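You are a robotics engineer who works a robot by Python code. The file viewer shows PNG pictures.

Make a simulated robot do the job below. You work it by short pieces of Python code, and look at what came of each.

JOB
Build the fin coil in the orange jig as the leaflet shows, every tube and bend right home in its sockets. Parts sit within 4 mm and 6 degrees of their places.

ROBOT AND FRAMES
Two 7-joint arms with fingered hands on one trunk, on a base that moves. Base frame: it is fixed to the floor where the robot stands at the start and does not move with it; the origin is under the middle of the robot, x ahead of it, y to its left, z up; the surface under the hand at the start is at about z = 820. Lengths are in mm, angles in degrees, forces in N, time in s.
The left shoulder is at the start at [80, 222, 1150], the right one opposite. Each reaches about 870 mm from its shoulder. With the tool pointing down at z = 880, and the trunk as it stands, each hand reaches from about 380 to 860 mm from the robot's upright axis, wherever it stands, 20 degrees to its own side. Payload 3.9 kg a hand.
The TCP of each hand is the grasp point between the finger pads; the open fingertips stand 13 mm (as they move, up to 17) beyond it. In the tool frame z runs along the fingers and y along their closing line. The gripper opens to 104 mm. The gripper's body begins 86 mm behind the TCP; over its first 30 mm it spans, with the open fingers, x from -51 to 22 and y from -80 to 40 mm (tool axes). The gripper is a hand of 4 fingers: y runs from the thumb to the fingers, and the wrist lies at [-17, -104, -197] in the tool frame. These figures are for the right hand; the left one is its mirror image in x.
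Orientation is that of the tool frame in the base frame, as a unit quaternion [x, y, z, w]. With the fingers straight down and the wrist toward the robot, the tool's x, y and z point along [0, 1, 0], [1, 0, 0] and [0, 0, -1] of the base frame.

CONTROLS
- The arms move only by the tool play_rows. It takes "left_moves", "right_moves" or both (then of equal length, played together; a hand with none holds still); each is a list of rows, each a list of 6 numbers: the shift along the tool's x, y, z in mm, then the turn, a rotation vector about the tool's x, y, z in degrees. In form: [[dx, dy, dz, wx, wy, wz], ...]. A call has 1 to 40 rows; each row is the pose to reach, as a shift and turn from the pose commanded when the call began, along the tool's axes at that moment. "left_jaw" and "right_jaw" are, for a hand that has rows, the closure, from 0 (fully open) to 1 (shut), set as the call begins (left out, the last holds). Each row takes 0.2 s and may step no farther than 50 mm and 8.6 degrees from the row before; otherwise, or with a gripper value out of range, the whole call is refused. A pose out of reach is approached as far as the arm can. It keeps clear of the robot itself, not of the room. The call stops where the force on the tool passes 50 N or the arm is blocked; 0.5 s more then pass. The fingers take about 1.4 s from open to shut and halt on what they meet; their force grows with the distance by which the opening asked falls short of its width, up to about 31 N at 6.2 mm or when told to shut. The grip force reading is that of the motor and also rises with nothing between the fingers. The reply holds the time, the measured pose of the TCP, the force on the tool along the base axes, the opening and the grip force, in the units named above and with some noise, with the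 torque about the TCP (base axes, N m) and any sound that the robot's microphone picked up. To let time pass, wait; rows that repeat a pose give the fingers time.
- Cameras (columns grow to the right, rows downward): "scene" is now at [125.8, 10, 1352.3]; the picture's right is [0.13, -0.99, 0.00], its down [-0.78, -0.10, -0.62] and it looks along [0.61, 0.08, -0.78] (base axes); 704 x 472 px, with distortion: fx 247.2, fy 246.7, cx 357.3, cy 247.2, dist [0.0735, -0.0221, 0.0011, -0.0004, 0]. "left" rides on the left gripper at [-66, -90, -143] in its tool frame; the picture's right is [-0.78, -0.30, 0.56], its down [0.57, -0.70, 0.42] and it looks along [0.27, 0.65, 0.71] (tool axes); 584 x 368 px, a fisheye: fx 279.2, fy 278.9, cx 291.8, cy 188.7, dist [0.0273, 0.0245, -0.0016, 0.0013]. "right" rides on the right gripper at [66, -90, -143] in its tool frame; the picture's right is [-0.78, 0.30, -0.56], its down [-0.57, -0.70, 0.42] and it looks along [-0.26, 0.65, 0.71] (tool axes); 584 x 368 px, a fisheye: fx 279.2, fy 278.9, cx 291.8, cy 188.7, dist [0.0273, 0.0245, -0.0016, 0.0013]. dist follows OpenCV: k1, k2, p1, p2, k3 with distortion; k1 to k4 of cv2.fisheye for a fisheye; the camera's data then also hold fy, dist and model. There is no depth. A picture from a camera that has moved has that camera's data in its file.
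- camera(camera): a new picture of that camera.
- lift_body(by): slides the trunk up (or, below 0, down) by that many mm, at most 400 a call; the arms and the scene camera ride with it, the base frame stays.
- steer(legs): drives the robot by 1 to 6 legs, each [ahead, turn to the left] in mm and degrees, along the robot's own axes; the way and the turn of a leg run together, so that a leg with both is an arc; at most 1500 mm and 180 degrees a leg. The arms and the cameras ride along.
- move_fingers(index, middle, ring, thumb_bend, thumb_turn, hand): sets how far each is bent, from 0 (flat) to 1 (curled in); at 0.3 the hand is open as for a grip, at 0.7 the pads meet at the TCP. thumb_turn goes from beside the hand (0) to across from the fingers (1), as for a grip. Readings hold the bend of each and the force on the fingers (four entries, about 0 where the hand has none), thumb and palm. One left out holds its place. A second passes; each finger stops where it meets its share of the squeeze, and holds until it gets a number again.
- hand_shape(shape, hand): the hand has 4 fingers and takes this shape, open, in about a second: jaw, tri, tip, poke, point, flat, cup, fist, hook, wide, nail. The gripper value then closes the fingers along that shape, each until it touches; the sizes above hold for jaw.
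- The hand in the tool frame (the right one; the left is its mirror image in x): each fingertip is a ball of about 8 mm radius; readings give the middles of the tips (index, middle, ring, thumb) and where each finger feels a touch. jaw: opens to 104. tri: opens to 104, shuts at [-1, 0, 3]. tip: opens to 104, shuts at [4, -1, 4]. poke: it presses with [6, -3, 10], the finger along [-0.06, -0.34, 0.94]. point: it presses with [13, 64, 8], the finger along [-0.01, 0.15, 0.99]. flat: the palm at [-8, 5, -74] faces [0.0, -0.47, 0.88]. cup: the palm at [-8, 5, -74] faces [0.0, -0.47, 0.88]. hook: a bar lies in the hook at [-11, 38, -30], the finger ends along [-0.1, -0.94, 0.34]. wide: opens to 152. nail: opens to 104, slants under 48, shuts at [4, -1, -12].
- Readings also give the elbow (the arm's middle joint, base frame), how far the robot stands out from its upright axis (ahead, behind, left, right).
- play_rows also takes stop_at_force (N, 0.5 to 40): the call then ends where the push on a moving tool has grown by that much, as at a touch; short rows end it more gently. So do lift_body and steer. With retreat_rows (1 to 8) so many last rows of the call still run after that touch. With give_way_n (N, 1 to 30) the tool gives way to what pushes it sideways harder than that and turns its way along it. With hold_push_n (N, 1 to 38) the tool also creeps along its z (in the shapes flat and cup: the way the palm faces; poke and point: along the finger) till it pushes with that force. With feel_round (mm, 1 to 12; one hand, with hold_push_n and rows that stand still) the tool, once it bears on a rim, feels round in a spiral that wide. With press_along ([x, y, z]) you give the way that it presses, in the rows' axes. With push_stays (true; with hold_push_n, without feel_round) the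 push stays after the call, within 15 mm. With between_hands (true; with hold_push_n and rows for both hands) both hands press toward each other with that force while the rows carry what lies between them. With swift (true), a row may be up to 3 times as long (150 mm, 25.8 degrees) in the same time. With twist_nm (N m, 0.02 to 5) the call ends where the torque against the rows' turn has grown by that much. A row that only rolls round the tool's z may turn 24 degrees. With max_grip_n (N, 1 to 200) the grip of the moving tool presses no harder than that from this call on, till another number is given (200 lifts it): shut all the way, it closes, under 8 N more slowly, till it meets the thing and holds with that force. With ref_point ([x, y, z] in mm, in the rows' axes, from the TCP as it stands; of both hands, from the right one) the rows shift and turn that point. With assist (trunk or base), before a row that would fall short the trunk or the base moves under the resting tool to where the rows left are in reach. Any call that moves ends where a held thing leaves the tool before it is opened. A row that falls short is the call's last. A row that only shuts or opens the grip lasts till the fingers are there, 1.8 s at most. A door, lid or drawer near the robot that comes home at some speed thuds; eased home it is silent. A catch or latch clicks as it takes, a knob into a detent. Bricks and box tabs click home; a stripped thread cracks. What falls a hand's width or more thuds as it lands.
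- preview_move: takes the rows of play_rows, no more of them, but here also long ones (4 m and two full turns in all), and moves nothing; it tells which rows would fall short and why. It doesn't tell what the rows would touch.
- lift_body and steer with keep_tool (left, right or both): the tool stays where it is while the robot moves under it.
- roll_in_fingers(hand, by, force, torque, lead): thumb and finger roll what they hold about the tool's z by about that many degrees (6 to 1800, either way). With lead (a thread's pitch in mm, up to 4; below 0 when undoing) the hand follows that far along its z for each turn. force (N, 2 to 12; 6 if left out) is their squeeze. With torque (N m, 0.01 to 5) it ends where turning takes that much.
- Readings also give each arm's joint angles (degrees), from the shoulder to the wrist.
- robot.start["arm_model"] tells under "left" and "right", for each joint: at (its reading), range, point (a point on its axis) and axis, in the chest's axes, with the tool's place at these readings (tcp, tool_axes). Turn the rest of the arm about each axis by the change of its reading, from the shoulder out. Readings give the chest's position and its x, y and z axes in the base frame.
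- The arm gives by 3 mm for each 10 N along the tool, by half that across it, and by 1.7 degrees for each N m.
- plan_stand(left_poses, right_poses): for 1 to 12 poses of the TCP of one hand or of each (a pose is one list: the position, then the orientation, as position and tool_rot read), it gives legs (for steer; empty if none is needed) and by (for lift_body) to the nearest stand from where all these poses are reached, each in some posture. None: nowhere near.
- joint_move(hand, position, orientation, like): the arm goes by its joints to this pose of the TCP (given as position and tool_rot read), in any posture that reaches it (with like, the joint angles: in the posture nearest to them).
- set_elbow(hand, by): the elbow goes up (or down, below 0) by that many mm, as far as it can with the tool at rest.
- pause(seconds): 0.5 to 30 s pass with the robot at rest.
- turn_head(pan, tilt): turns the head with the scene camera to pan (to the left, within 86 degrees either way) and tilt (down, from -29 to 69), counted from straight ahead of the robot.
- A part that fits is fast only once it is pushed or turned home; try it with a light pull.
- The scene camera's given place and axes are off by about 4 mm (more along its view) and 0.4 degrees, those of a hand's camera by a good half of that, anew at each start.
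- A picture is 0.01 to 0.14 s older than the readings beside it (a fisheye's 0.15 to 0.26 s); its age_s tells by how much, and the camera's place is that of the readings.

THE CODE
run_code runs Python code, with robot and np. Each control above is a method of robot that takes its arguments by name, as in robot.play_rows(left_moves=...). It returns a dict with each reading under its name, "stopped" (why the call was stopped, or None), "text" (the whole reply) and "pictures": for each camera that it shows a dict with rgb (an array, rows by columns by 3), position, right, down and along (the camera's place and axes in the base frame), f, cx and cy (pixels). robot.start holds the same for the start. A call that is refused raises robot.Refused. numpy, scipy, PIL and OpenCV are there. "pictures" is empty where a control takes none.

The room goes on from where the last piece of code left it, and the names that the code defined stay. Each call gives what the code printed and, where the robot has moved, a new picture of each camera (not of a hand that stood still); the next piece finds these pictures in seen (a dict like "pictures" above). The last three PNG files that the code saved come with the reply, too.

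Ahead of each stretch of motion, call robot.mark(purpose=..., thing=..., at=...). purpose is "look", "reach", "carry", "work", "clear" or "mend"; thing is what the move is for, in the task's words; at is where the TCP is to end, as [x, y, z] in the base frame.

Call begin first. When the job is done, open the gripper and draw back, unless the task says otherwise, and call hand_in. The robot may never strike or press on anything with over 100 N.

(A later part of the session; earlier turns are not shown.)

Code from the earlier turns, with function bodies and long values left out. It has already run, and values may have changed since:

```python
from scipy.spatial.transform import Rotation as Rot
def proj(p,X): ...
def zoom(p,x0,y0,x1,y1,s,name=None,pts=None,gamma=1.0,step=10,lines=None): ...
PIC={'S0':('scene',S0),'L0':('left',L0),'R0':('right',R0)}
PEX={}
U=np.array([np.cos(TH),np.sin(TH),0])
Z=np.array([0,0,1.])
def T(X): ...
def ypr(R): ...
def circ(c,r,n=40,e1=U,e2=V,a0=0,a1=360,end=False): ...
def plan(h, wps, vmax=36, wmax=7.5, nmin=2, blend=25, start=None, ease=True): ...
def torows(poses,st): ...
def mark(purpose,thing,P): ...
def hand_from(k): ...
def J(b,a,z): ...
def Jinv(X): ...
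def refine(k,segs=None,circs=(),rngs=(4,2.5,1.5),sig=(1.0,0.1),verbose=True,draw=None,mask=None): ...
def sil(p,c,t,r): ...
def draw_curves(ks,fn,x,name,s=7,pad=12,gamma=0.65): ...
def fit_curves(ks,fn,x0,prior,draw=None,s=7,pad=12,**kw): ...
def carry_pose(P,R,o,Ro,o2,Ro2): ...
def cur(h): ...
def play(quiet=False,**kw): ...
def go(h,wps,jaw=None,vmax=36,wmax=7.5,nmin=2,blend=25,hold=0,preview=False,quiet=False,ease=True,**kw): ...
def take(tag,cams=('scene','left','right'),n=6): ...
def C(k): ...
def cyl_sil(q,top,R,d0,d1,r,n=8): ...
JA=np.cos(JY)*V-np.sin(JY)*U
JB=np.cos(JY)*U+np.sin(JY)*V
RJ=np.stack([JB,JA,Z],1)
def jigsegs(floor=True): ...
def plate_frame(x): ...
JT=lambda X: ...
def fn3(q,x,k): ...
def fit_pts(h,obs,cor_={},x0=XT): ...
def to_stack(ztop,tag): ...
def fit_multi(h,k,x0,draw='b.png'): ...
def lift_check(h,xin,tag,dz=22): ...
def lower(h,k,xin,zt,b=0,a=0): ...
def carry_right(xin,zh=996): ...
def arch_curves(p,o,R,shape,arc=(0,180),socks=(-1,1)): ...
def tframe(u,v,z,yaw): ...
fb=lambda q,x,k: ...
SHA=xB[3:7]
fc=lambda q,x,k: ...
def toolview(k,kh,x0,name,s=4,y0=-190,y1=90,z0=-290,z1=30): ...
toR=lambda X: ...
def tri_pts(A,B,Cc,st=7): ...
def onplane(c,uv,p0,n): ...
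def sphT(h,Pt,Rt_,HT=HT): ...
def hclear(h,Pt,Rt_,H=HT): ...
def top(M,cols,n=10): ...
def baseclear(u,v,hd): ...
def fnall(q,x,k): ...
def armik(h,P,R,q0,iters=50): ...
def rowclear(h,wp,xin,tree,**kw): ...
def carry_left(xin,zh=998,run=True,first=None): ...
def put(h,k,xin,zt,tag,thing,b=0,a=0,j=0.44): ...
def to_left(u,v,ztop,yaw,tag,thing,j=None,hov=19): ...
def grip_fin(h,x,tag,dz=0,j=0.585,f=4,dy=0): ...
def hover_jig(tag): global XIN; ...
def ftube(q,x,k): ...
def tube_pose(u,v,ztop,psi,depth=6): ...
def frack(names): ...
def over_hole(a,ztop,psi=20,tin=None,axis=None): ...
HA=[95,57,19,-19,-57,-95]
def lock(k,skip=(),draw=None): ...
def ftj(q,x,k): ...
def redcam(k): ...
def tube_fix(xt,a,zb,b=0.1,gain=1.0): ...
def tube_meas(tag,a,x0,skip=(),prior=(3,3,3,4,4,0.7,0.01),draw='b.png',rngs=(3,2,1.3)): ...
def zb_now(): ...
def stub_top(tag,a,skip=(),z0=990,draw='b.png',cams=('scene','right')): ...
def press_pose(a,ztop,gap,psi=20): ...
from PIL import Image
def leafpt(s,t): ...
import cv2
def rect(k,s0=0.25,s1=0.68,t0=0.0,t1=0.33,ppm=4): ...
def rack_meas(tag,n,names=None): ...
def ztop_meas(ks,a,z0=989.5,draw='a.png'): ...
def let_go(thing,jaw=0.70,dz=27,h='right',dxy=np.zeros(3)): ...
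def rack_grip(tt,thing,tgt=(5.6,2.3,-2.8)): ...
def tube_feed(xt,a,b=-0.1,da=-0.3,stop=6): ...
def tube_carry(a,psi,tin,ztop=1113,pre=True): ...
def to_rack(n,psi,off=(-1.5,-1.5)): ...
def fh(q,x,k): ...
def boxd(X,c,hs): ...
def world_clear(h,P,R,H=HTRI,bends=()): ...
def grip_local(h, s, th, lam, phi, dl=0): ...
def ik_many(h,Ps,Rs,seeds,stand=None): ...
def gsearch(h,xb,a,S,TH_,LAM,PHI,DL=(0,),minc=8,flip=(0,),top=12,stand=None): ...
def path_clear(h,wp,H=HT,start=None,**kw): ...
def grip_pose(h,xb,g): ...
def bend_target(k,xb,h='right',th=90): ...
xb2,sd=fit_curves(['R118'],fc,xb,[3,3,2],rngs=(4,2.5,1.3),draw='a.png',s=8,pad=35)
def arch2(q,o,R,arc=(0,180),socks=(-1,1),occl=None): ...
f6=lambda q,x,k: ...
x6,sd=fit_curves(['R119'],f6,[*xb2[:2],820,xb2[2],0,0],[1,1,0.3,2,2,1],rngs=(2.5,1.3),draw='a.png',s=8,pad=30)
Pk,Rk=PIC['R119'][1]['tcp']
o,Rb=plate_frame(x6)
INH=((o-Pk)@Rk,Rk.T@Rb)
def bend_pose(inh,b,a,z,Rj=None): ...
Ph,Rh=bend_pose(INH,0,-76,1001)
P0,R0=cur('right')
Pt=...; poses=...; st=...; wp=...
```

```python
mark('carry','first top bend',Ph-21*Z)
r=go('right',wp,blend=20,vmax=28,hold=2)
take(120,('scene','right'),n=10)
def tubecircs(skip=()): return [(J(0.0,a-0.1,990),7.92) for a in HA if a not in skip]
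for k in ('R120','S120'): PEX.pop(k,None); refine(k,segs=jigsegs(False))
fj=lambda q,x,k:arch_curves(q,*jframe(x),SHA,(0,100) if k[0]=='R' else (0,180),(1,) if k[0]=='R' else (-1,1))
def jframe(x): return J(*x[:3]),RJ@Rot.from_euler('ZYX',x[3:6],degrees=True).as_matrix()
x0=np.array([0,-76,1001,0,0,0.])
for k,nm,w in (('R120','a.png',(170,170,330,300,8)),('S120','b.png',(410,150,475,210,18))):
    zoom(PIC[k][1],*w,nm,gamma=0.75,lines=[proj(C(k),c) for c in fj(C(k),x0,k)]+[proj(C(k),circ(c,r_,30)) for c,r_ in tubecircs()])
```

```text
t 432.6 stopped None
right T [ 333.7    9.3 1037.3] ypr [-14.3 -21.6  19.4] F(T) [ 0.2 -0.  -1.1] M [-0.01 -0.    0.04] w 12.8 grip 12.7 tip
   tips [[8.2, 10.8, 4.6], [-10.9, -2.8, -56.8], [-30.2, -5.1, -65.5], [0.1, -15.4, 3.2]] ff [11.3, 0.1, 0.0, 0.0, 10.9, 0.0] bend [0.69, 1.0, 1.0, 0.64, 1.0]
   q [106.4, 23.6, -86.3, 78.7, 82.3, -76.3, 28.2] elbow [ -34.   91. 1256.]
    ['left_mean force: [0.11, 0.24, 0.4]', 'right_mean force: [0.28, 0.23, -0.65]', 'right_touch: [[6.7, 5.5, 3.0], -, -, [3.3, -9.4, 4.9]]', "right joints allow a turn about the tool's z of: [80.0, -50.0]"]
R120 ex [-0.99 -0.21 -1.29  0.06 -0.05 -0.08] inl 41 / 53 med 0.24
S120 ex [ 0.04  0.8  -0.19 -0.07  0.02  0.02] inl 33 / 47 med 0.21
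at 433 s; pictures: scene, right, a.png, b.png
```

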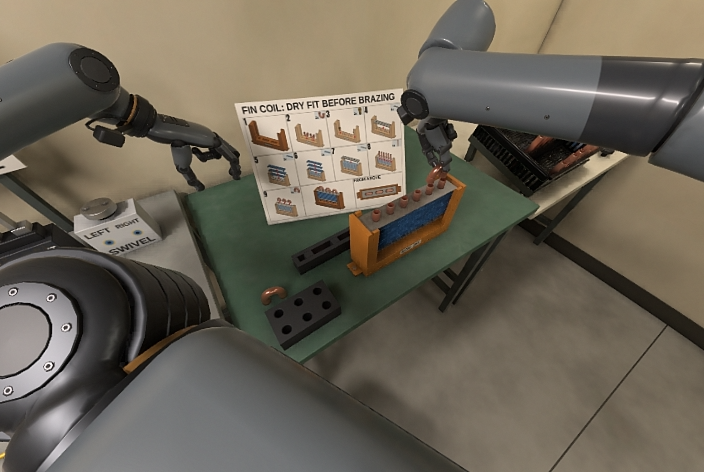

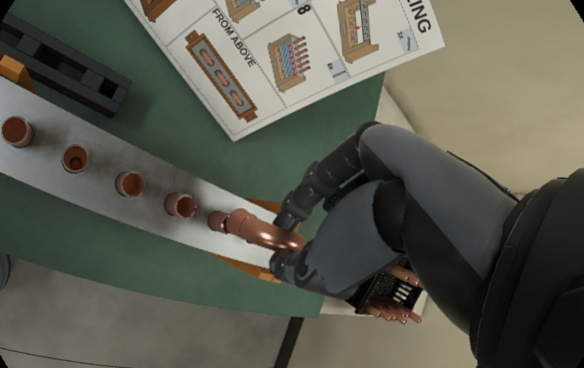

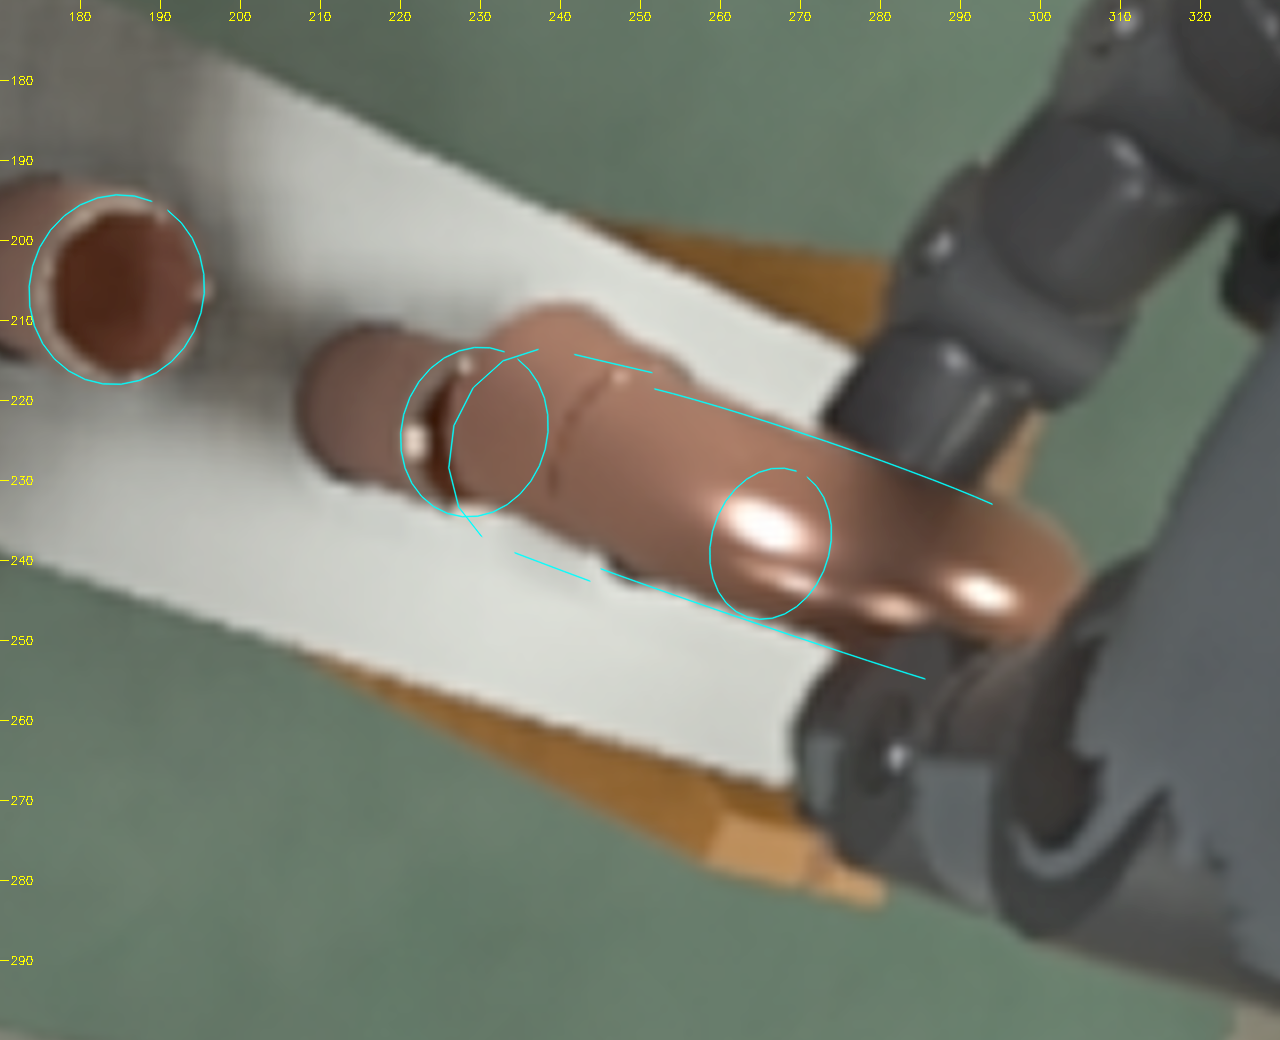

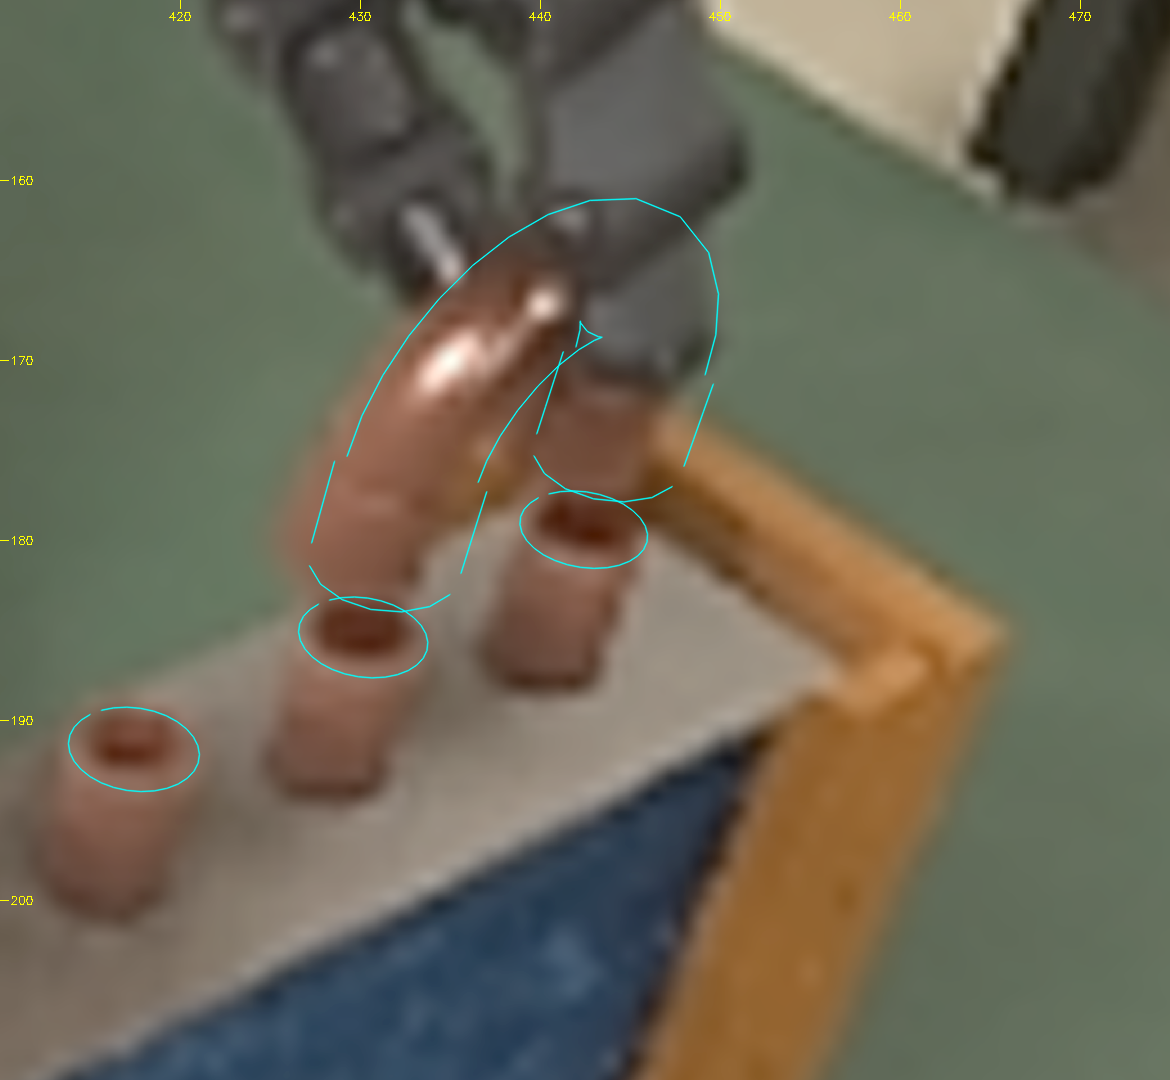

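```python
# tube tops from the clean views
def ftop(q,x,k): return [circ(J(x[0],x[1],x[2]),x[3],17,JB,JA,0,360,True)]
for a in HA:
    ks=['R115','R113','R120'] if a>-50 else (['R115','R113','R112'] if a==-57 else ['R115'])
    x,sd=fit_curves(ks,ftop,[0,a,990,6.9],[1,1,1.5,0.3],rngs=(1.3,1.0)); print(a,x.round(2),sd.round(2))
```

```text
95 [ -0.37  94.99 990.92   6.75] [0.14 0.2  0.35 0.09]
57 [  0.15  56.97 991.23   6.75] [0.13 0.16 0.29 0.09]
19 [  0.09  19.09 991.24   6.7 ] [0.17 0.15 0.33 0.09]
-19 [  0.05 -19.09 991.21   6.68] [0.19 0.15 0.35 0.1 ]
-57 [  0.22 -57.   990.4    6.71] [0.42 0.19 0.75 0.12]
-95 [  0.51 -94.27 990.27   6.88] [0.72 0.4  0.93 0.15]
at 433 s; pictures: none, as the robot has not moved
```

```python
ZTT=990.9
def lockt(k,skip=(),verbose=True):
    PEX.pop(k,None); refine(k,segs=jigsegs(False),verbose=False); refine(k,segs=jigsegs(False),circs=[(J(0.1,a,ZTT),6.75) for a in HA if a not in skip],rngs=(1.3,1.0),verbose=verbose)
def bend_curves(q,o,R,spec):
    h,rt,rr,hs=SHA; eb,ea,ez=R.T; out=[]
    def ctr(th): a=np.radians(np.atleast_1d(th)); return o+h*ez+19*(np.cos(a)[:,None]*ea+np.sin(a)[:,None]*ez), -np.sin(a)[:,None]*ea+np.cos(a)[:,None]*ez
    for s in spec:
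        if s[0]=='arch':   # side (0/1), th0, th1
            c,t=ctr(np.linspace(s[2],s[3],max(3,int((s[3]-s[2])/10)+1))); out.append(sil(q,c,t,rt)[s[1]])
        elif s[0]=='sock': # g, side, z0, z1
            cc=o+s[1]*19*ea+np.linspace(s[3],s[4],4)[:,None]*ez; out.append(sil(q,cc,np.tile(ez,(4,1)),rr)[s[2]])
        elif s[0]=='ring': # g, z, r, a0, a1 (about the direction to the camera)
            c=o+s[1]*19*ea+s[2]*ez; d=q['position']-c; a0=np.arctan2(d@ea,d@eb); aa=a0+np.radians(np.linspace(s[4],s[5],max(3,int((s[5]-s[4])/16)+1)))
            out.append(c+s[3]*(np.cos(aa)[:,None]*eb+np.sin(aa)[:,None]*ea))
        elif s[0]=='cap':  # sphere outline at arch angle th, image-plane angles about the outward direction
            c=ctr(s[1])[0][0]; v=c-q['position']; v/=np.linalg.norm(v); e1=(c-o-h*ez); e1-=v*(e1@v); e1/=np.linalg.norm(e1); e2=np.cross(v,e1); aa=np.radians(np.linspace(s[2],s[3],6))
            out.append(c+rt*(np.cos(aa)[:,None]*e1+np.sin(aa)[:,None]*e2))
    return out
def cap_angle(q,o,R):
    d=(q['position']-o-33*R[:,2])@R; return np.degrees(np.arctan2(d[2],d[1]))+90
lockt('R120',(-57,-95)); lockt('S120',(-57,-95))
x0=np.array([3.7,-75.5,1001.5,0,-6,0.]); thc=cap_angle(C('R120'),*jframe(x0)); print(thc, Jinv(C('R120')['position']),Jinv(C('S120')['position']))
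SPEC={'R':[('arch',0,10,70),('arch',1,10,70),('sock',1,0,1,11),('sock',1,1,1,11),('ring',1,0,9.12,-80,80),('cap',thc,-60,25)],
      'S':[('arch',0,5,45),('arch',1,0,30),('sock',1,0,1,11),('sock',1,1,1,11),('ring',1,0,9.12,-70,70),('sock',-1,0,1,8),('sock',-1,1,1,8),('ring',-1,0,9.12,-70,70)]}
fb=lambda q,x,k:bend_curves(q,*jframe(x),SPEC[k[0]])
draw_curves(['R120','S120'],fb,x0,'a.png',8)
xh,sd=fit_curves(['R120','S120'],fb,x0,[2,2,1.5,3,4,2],rngs=(2,1.5,1.1),draw='b.png',s=8); print(xh.round(2),sd.round(2))
```

```text
R120 ex [-1.22 -0.29 -1.2   0.05 -0.04 -0.06] inl 88 / 102 med 0.21
S120 ex [ 0.03  1.08 -0.24 -0.08  0.03  0.02] inl 71 / 91 med 0.26
135.66760151437285 [  -6.33   53.11 1166.  ] [-287.67  333.62 1350.85]
[   3.96  -74.1  1000.58    1.17   -6.86    0.71] [0.51 0.53 0.68 1.24 0.78 1.38]
at 433 s; pictures: a.png, b.png
```

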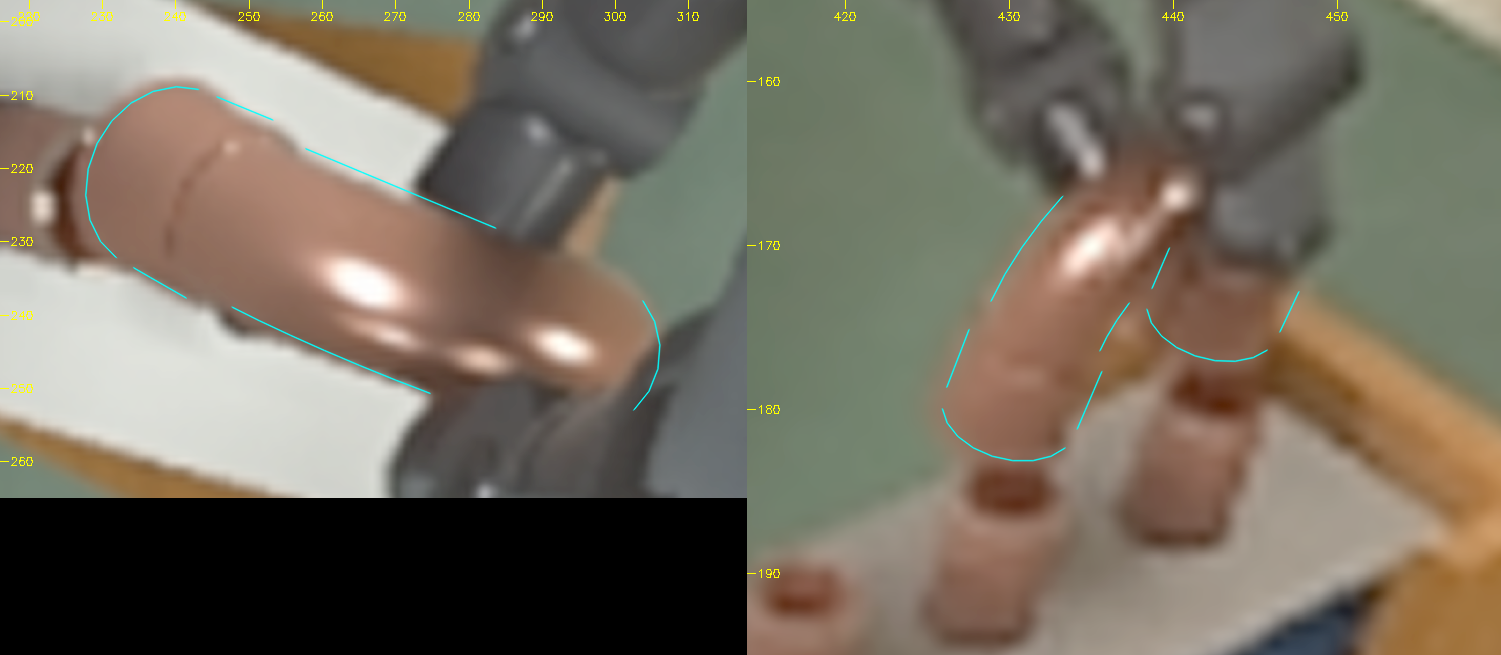

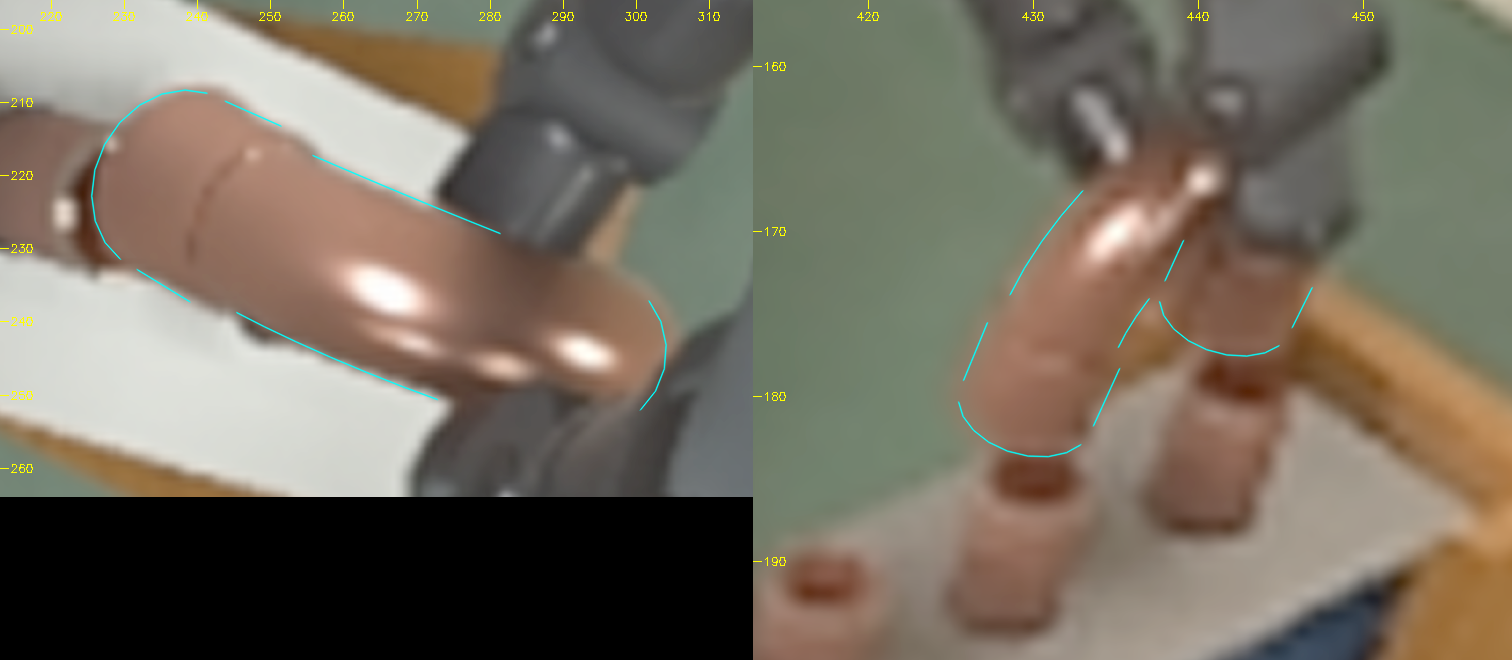

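```python
def fcal(q,x,k):
    global SHA
    old=SHA; SHA=np.array([x[3],x[4],x[5],x[6]]); o,R=tframe(x[0],x[1],820,x[2])
    tc=cap_angle(q,o,R)
    out=bend_curves(q,o,R,[('arch',0,10,100),('arch',1,10,70),('sock',1,0,1,11),('sock',1,1,1,11),('ring',1,0,x[5],-80,80),('cap',tc,-70,70)]); SHA=old; return out
for k in ('R117','R118'):
    x,sd=fit_curves([k],fcal,[413,22,-3,14,7.85,9.12,13],[2,2,2,2,0.5,0.5,0.01],rngs=(2.5,1.5,1.1),draw='a.png' if k=='R117' else 'b.png',s=7); print(k,x.round(2),sd.round(2))
```

```text
R117 [413.45  21.84  -3.17  14.3    7.91   9.44  13.  ] [0.17 0.53 0.72 0.81 0.14 0.38 0.01]
R118 [412.57  21.69  -3.56  14.8    7.86   9.35  13.  ] [0.17 0.47 0.69 0.7  0.15 0.31 0.01]
at 433 s; pictures: a.png, b.png
```

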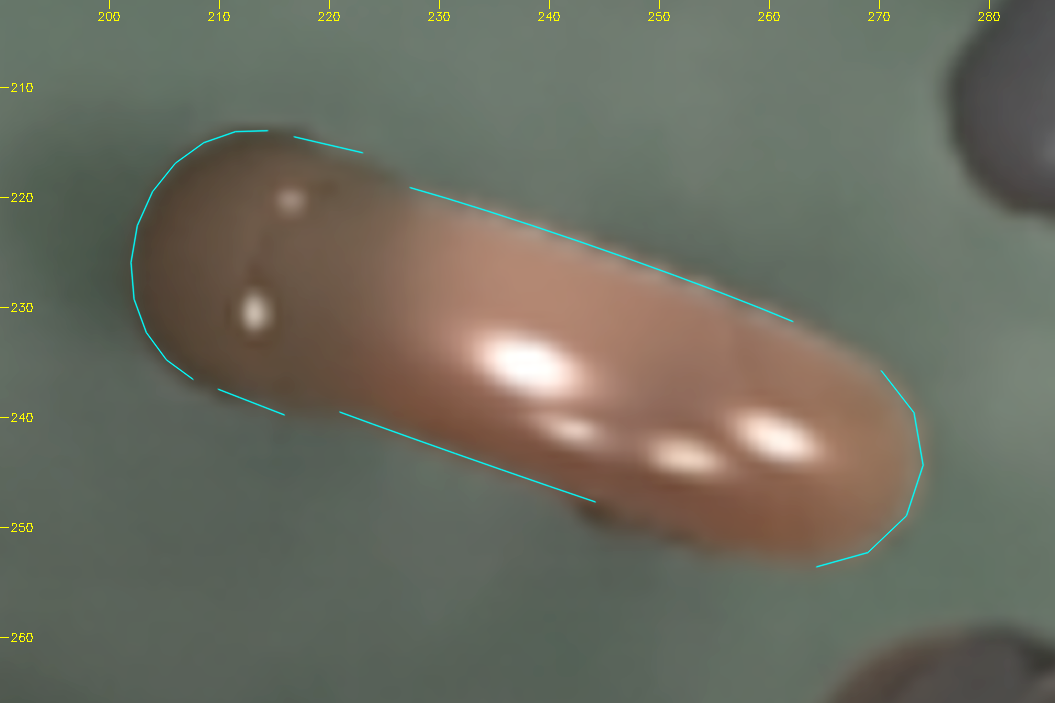

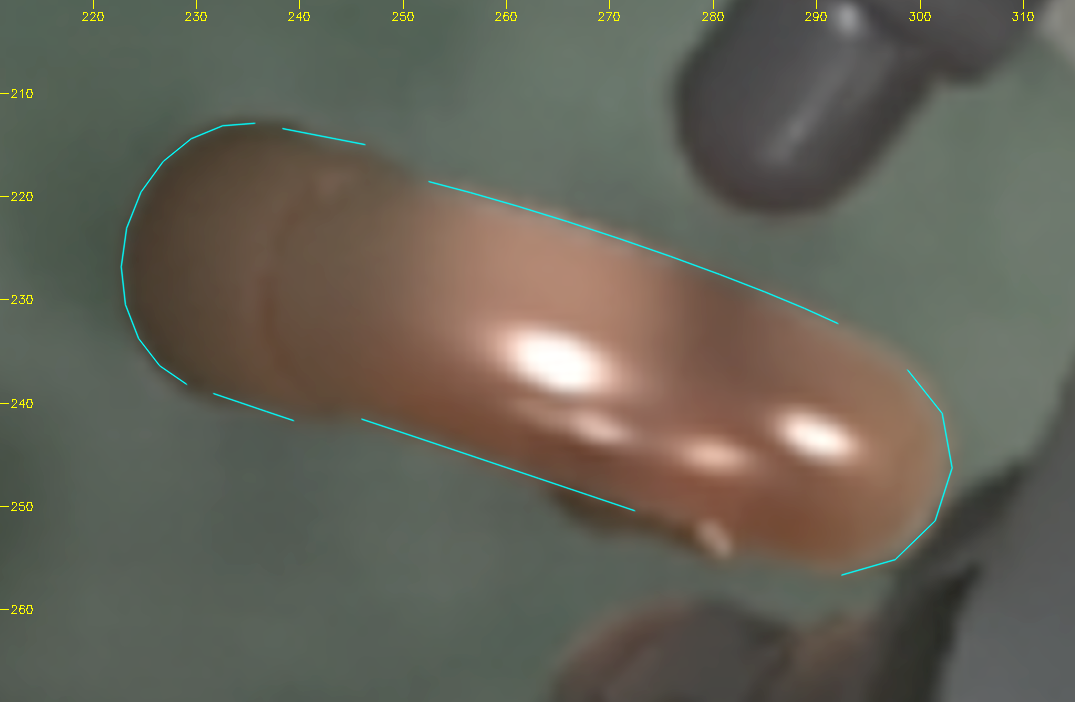

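```python
SHA=np.array([14.6,7.9,9.33,13.0])
SPEC={'R':[('arch',0,10,70),('arch',1,10,70),('sock',1,0,1,11),('sock',1,1,1,11),('ring',1,0,9.33,-80,80),('cap',thc,-75,-5)],
      'S':[('arch',0,5,45),('arch',1,0,30),('sock',1,0,1,11),('sock',1,1,1,11),('ring',1,0,9.33,-70,70),('sock',-1,0,1,8),('sock',-1,1,1,8),('ring',-1,0,9.33,-70,70)]}
for x0 in ([3.9,-75,1001,1,-6.5,0.],[3.9,-75.5,1000.5,0,-7,2.],[3.9,-74.5,1001.5,1,-6.5,-2.]):
    xh,sd=fit_curves(['R120','S120'],fb,x0,[2,2,1.5,3,4,2.5],rngs=(1.5,1.2,1.0),draw='b.png',s=8); print(xh.round(2),sd.round(2))
    Pv,Rv=hand_from('R120'); o,Rb=jframe(xh); print('   arch top in tool',((o+33.6*Rb[:,2]-Pv)@Rv).round(1))
```

```text
[   4.41  -74.34 1001.05    2.52   -7.      0.12] [0.43 0.57 0.7  0.9  0.8  1.61]
   arch top in tool [1.3 1.  2.3]
[   4.49  -74.22 1000.79    2.53   -7.13    1.19] [0.48 0.61 0.71 0.97 0.84 1.81]
   arch top in tool [0.9 1.3 2.7]
[   4.47  -74.43 1001.36    2.68   -7.2    -0.94] [0.42 0.57 0.67 0.77 0.81 1.51]
   arch top in tool [1.6 0.7 2. ]
at 433 s; pictures: b.png
```

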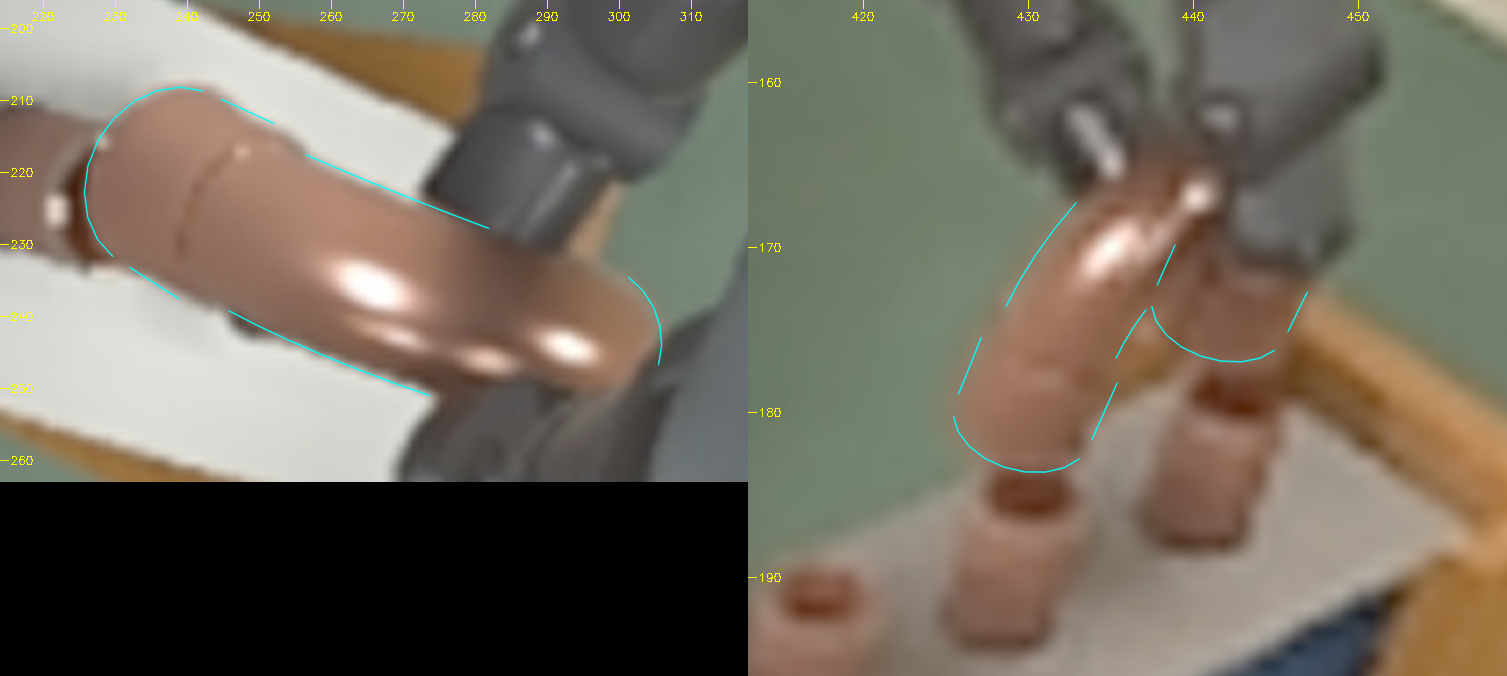

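```python
xh=np.array([4.45,-74.3,1001.0,2.4,-7.1,0.1])
def bend_fix(xh,tgt,h='right'):
    P,R=cur(h); o,Rb=jframe(xh); o2,R2=jframe(tgt); return carry_pose(P,R,o,Rb,o2,R2)
Pf,Rf=bend_fix(xh,[0.1,-76,994.5,0,0,0]); print(T(Pf),ypr(Rf))
wp=[(Pf+2*Z,Rf),(Pf,Rf)]
poses,st=plan('right',wp+[(Pf-16*Z,Rf)],vmax=6,wmax=4); tx=robot.preview_move(right_moves=torows(poses,st))['text']; print(tx.split('\n')[0])
if 'every row' in tx:
    mark('carry','first top bend',Pf-14*Z); r=go('right',wp,vmax=6,wmax=4,blend=2,hold=2)
    take(121,('scene','right'),n=10); lockt('R121',(-57,-95)); lockt('S121',(-57,-95))
    Pv,Rv=hand_from('R120'); o,Rb=jframe(xh); INH=((o-Pv)@Rv,Rv.T@Rb)
    def inh_pred(k,inh):
        Pv,Rv=hand_from(k); o=Pv+Rv@inh[0]; e=Rot.from_matrix(RJ.T@Rv@inh[1]).as_euler('ZYX',degrees=True); return np.r_[Jinv(o),e]
    x0=inh_pred('R121',INH); print('pred',x0.round(2))
    SPEC['R'][-1]=('cap',cap_angle(C('R121'),*jframe(x0)),-75,-5)
    xh2,sd=fit_curves(['R121','S121'],fb,x0,[1,1,1,2,2,2],rngs=(1.5,1.2,1.0),draw='b.png',s=8); print(xh2.round(2),sd.round(2))
```

```text
[ 334.11    8.03 1031.28] [-13.51 -23.66  26.95]
every row is in reach
t 434.0 stopped None
right T [ 334.2    8.2 1031.5] ypr [-13.6 -23.7  26.8] F(T) [ 0.  -0.5 -0.6] M [ 0.04 -0.01 -0.01] w 12.8 grip 13.2 tip
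   tips [[8.2, 10.8, 4.6], [-10.9, -2.8, -56.8], [-30.2, -5.1, -65.5], [0.1, -15.4, 3.2]] ff [11.2, 0.0, 0.0, 0.1, 10.8, 0.1] bend [0.69, 1.0, 1.0, 0.64, 1.0]
   q [107.4, 16.5, -87.4, 68.6, 85.0, -82.2, 23.9] elbow [  -5.  111. 1253.]
    ['left_mean force: [0.39, -0.09, 0.0]', 'right_mean force: [0.2, -0.53, -0.27]', 'right_touch: [[5.4, 5.6, 2.8], -, -, [2.3, -9.5, 3.7]]', "right joints allow a turn about the tool's z of: [60.0, -40.0]"]
R121 ex [-0.43 -0.66 -1.1   0.04  0.   -0.  ] inl 90 / 100 med 0.22
S121 ex [ 0.04  1.06 -0.21 -0.08  0.03  0.02] inl 72 / 93 med 0.23
pred [  1.26 -76.43 994.8    0.34  -0.08  -0.2 ]
[  0.87 -76.53 993.19  -2.73   0.06   0.43] [0.36 0.48 0.6  0.9  0.61 1.47]
at 434 s; pictures: scene, right, b.png
```

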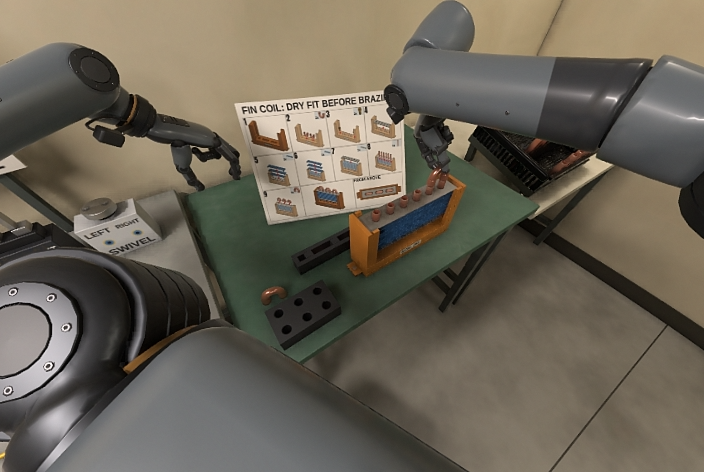

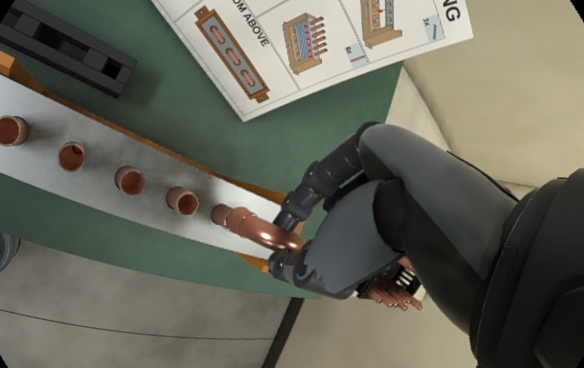

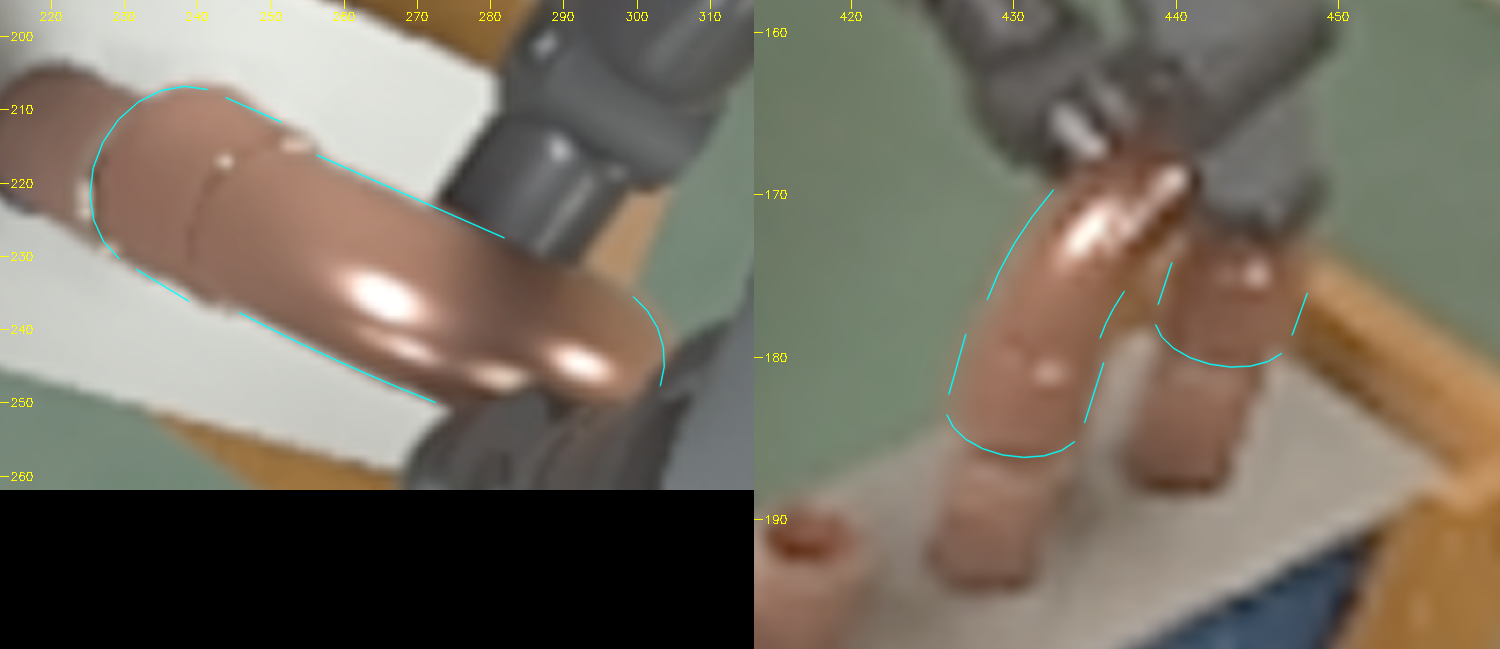

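```python
def envelope(q,o,R,n=400):
    h,rt,rr,hs=SHA; eb,ea,ez=R.T; polys=[]
    for th in np.linspace(0,180,61):
        a=np.radians(th); c=o+h*ez+19*(np.cos(a)*ea+np.sin(a)*ez); v=c-q['position']; v/=np.linalg.norm(v); e1=np.cross(v,eb); e1/=np.linalg.norm(e1); e2=np.cross(v,e1)
        polys.append(proj(q,circ(c,rt,32,e1,e2)))
    for g in (-1,1):
        pts=np.concatenate([proj(q,circ(o+g*19*ea+z*ez,rr,40,eb,ea)) for z in (0,hs)]); polys.append(cv2.convexHull(pts.astype(np.float32))[:,0])
    allp=np.concatenate(polys); o_=allp.min(0)-2; S=20; im=np.zeros((int((allp.max(0)[1]-o_[1]+2)*S),int((allp.max(0)[0]-o_[0]+2)*S)),np.uint8)
    for p_ in polys: cv2.fillPoly(im,[np.round((p_-o_)*S).astype(np.int32)],255)
    cs,_=cv2.findContours(im,cv2.RETR_LIST,cv2.CHAIN_APPROX_NONE); return [np.r_[c[::6,0],c[:1,0]]/S+o_ for c in cs if len(c)>30]
HV={t:hand_from('R%d'%t) for t in (120,121)}
def pose_at(t,x):   # x is the pose at 121
    o,R=jframe(x); P1,R1=HV[121]; P2,R2=HV[t]; return carry_pose(o,R,P1,R1,P2,R2)
def fjoint(q,x,k):
    t=int(k[1:4]); o,R=pose_at(t,x)
    if k[0]=='R': sp=[('arch',0,15,60),('arch',1,15,60),('sock',1,0,1,10),('sock',1,1,1,10),('ring',1,0,9.33,-80,80),('cap',cap_angle(q,o,R),-85,-10)]
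    else: sp=SPEC['S']
    return bend_curves(q,o,R,sp)
ks=['R120','R121','S120','S121']; kr=[redcam(k) for k in ks[:2]]
for kk in (ks,kr+ks[2:],kr+ks):
  for y0 in (-2.5,1.):
    xj,sd=fit_curves(kk,fjoint,[1.1,-76.5,994,y0,0,0],[1,1,1,3,2,2],rngs=(1.8,1.3,1.0)); print(len(kk),xj.round(2),sd.round(2))
ims=[zoom(PIC['R%d'%t][1],218,200,312,258,13,None,gamma=0.75,lines=envelope(C('R%d'%t),*pose_at(t,xj))) for t in (120,121)]
Image.fromarray(np.vstack(ims)).save('a.png')
```

```text
4 [  0.76 -76.78 993.46  -2.87   0.12   0.67] [0.28 0.41 0.51 0.56 0.62 1.32]
4 [  0.98 -76.63 993.79  -1.01   0.54   1.18] [0.34 0.43 0.5  0.75 0.67 1.31]
4 [  0.64 -76.63 993.53  -2.23   1.3    1.22] [0.32 0.4  0.49 0.71 0.74 1.28]
4 [  0.75 -76.58 993.88  -1.45   0.46   1.03] [0.33 0.43 0.55 0.66 0.8  1.34]
6 [  0.91 -76.79 993.54  -1.96   0.46   0.91] [0.28 0.4  0.47 0.6  0.59 1.34]
6 [  0.81 -76.55 993.82  -1.11   0.72   1.24] [0.29 0.4  0.48 0.7  0.58 1.29]
at 434 s; pictures: a.png
```

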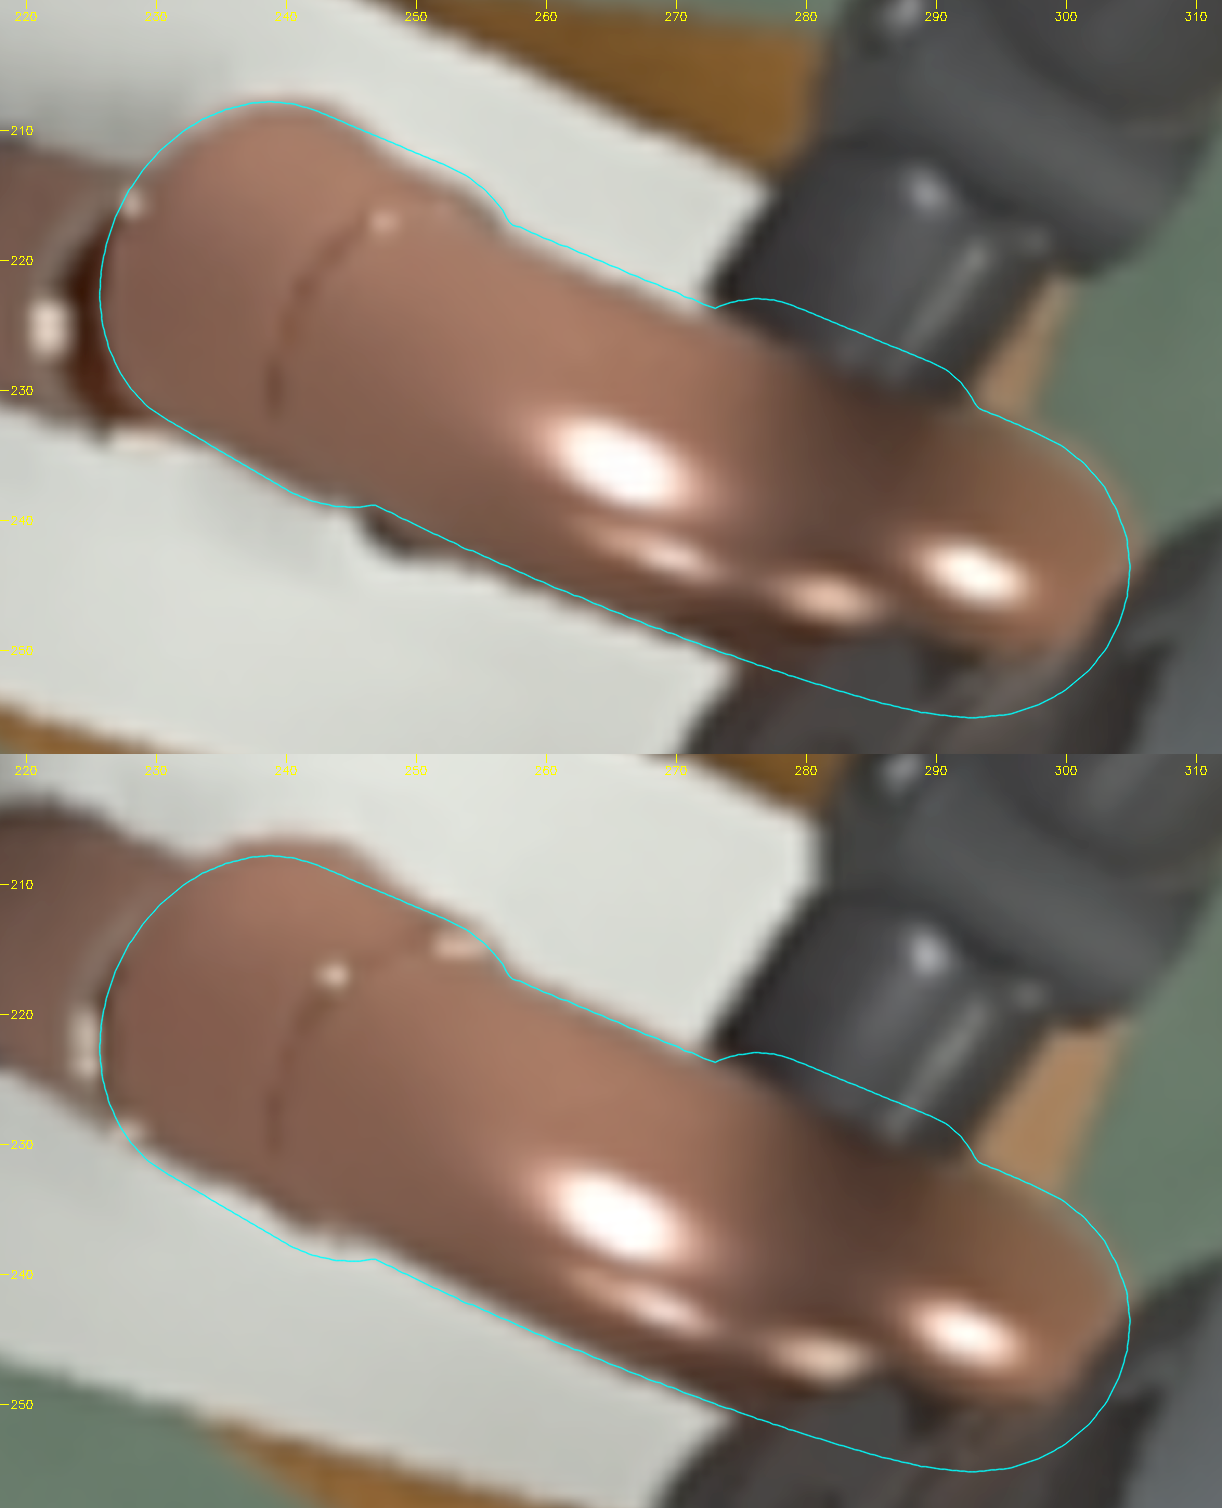

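```python
def fone(q,x,k):
    o,R=jframe(x)
    if k[0]=='R': sp=[('arch',0,15,60),('arch',1,15,60),('sock',1,0,1,10),('sock',1,1,1,10),('ring',1,0,9.45,-80,80),('cap',cap_angle(q,o,R),-85,-10)]
    else: sp=SPEC['S']
    return bend_curves(q,o,R,sp)
for kk in (['R121','S121'],['R121r','S121'],['R121r','R121','S121']):
  for y0 in (-3.5,-1.):
    xj,sd=fit_curves(kk,fone,[1.1,-76.6,993.8,y0,0,0],[1,1,1,3,2,2],rngs=(1.8,1.3,1.0)); print(len(kk),xj.round(2),sd.round(2))
ims=[zoom(PIC['R121'][1],218,200,312,258,13,None,gamma=0.75,lines=envelope(C('R121'),*jframe(xj))),zoom(PIC['S121'][1],412,162,459,196,26,None,gamma=0.75,lines=envelope(C('S121'),*jframe(xj))+[proj(C('S121'),c) for a in (-57,-95) for c in cyl_sil(C('S121'),J(0.1,a,ZTT),RJ,2,18,7.92,3)])]
Image.fromarray(np.vstack([i[:,:1220] for i in ims])).save('a.png')
```

```text
2 [  0.83 -76.78 993.11  -2.88   0.11   0.69] [0.32 0.48 0.56 0.73 0.65 1.49]
2 [  0.86 -76.81 993.02  -2.84   0.06   0.73] [0.31 0.47 0.55 0.68 0.66 1.46]
2 [  1.02 -77.23 993.15  -3.28   0.51   1.31] [0.33 0.48 0.62 0.75 0.65 1.48]
2 [  1.06 -77.27 993.    -3.03   0.52   1.13] [0.34 0.48 0.63 0.79 0.62 1.61]
3 [  0.94 -76.96 992.98  -2.81  -0.01   0.78] [0.31 0.47 0.55 0.68 0.68 1.43]
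3 [  1.03 -77.01 992.86  -2.6   -0.03   0.86] [0.35 0.47 0.58 0.88 0.74 1.44]
at 434 s; pictures: a.png
```

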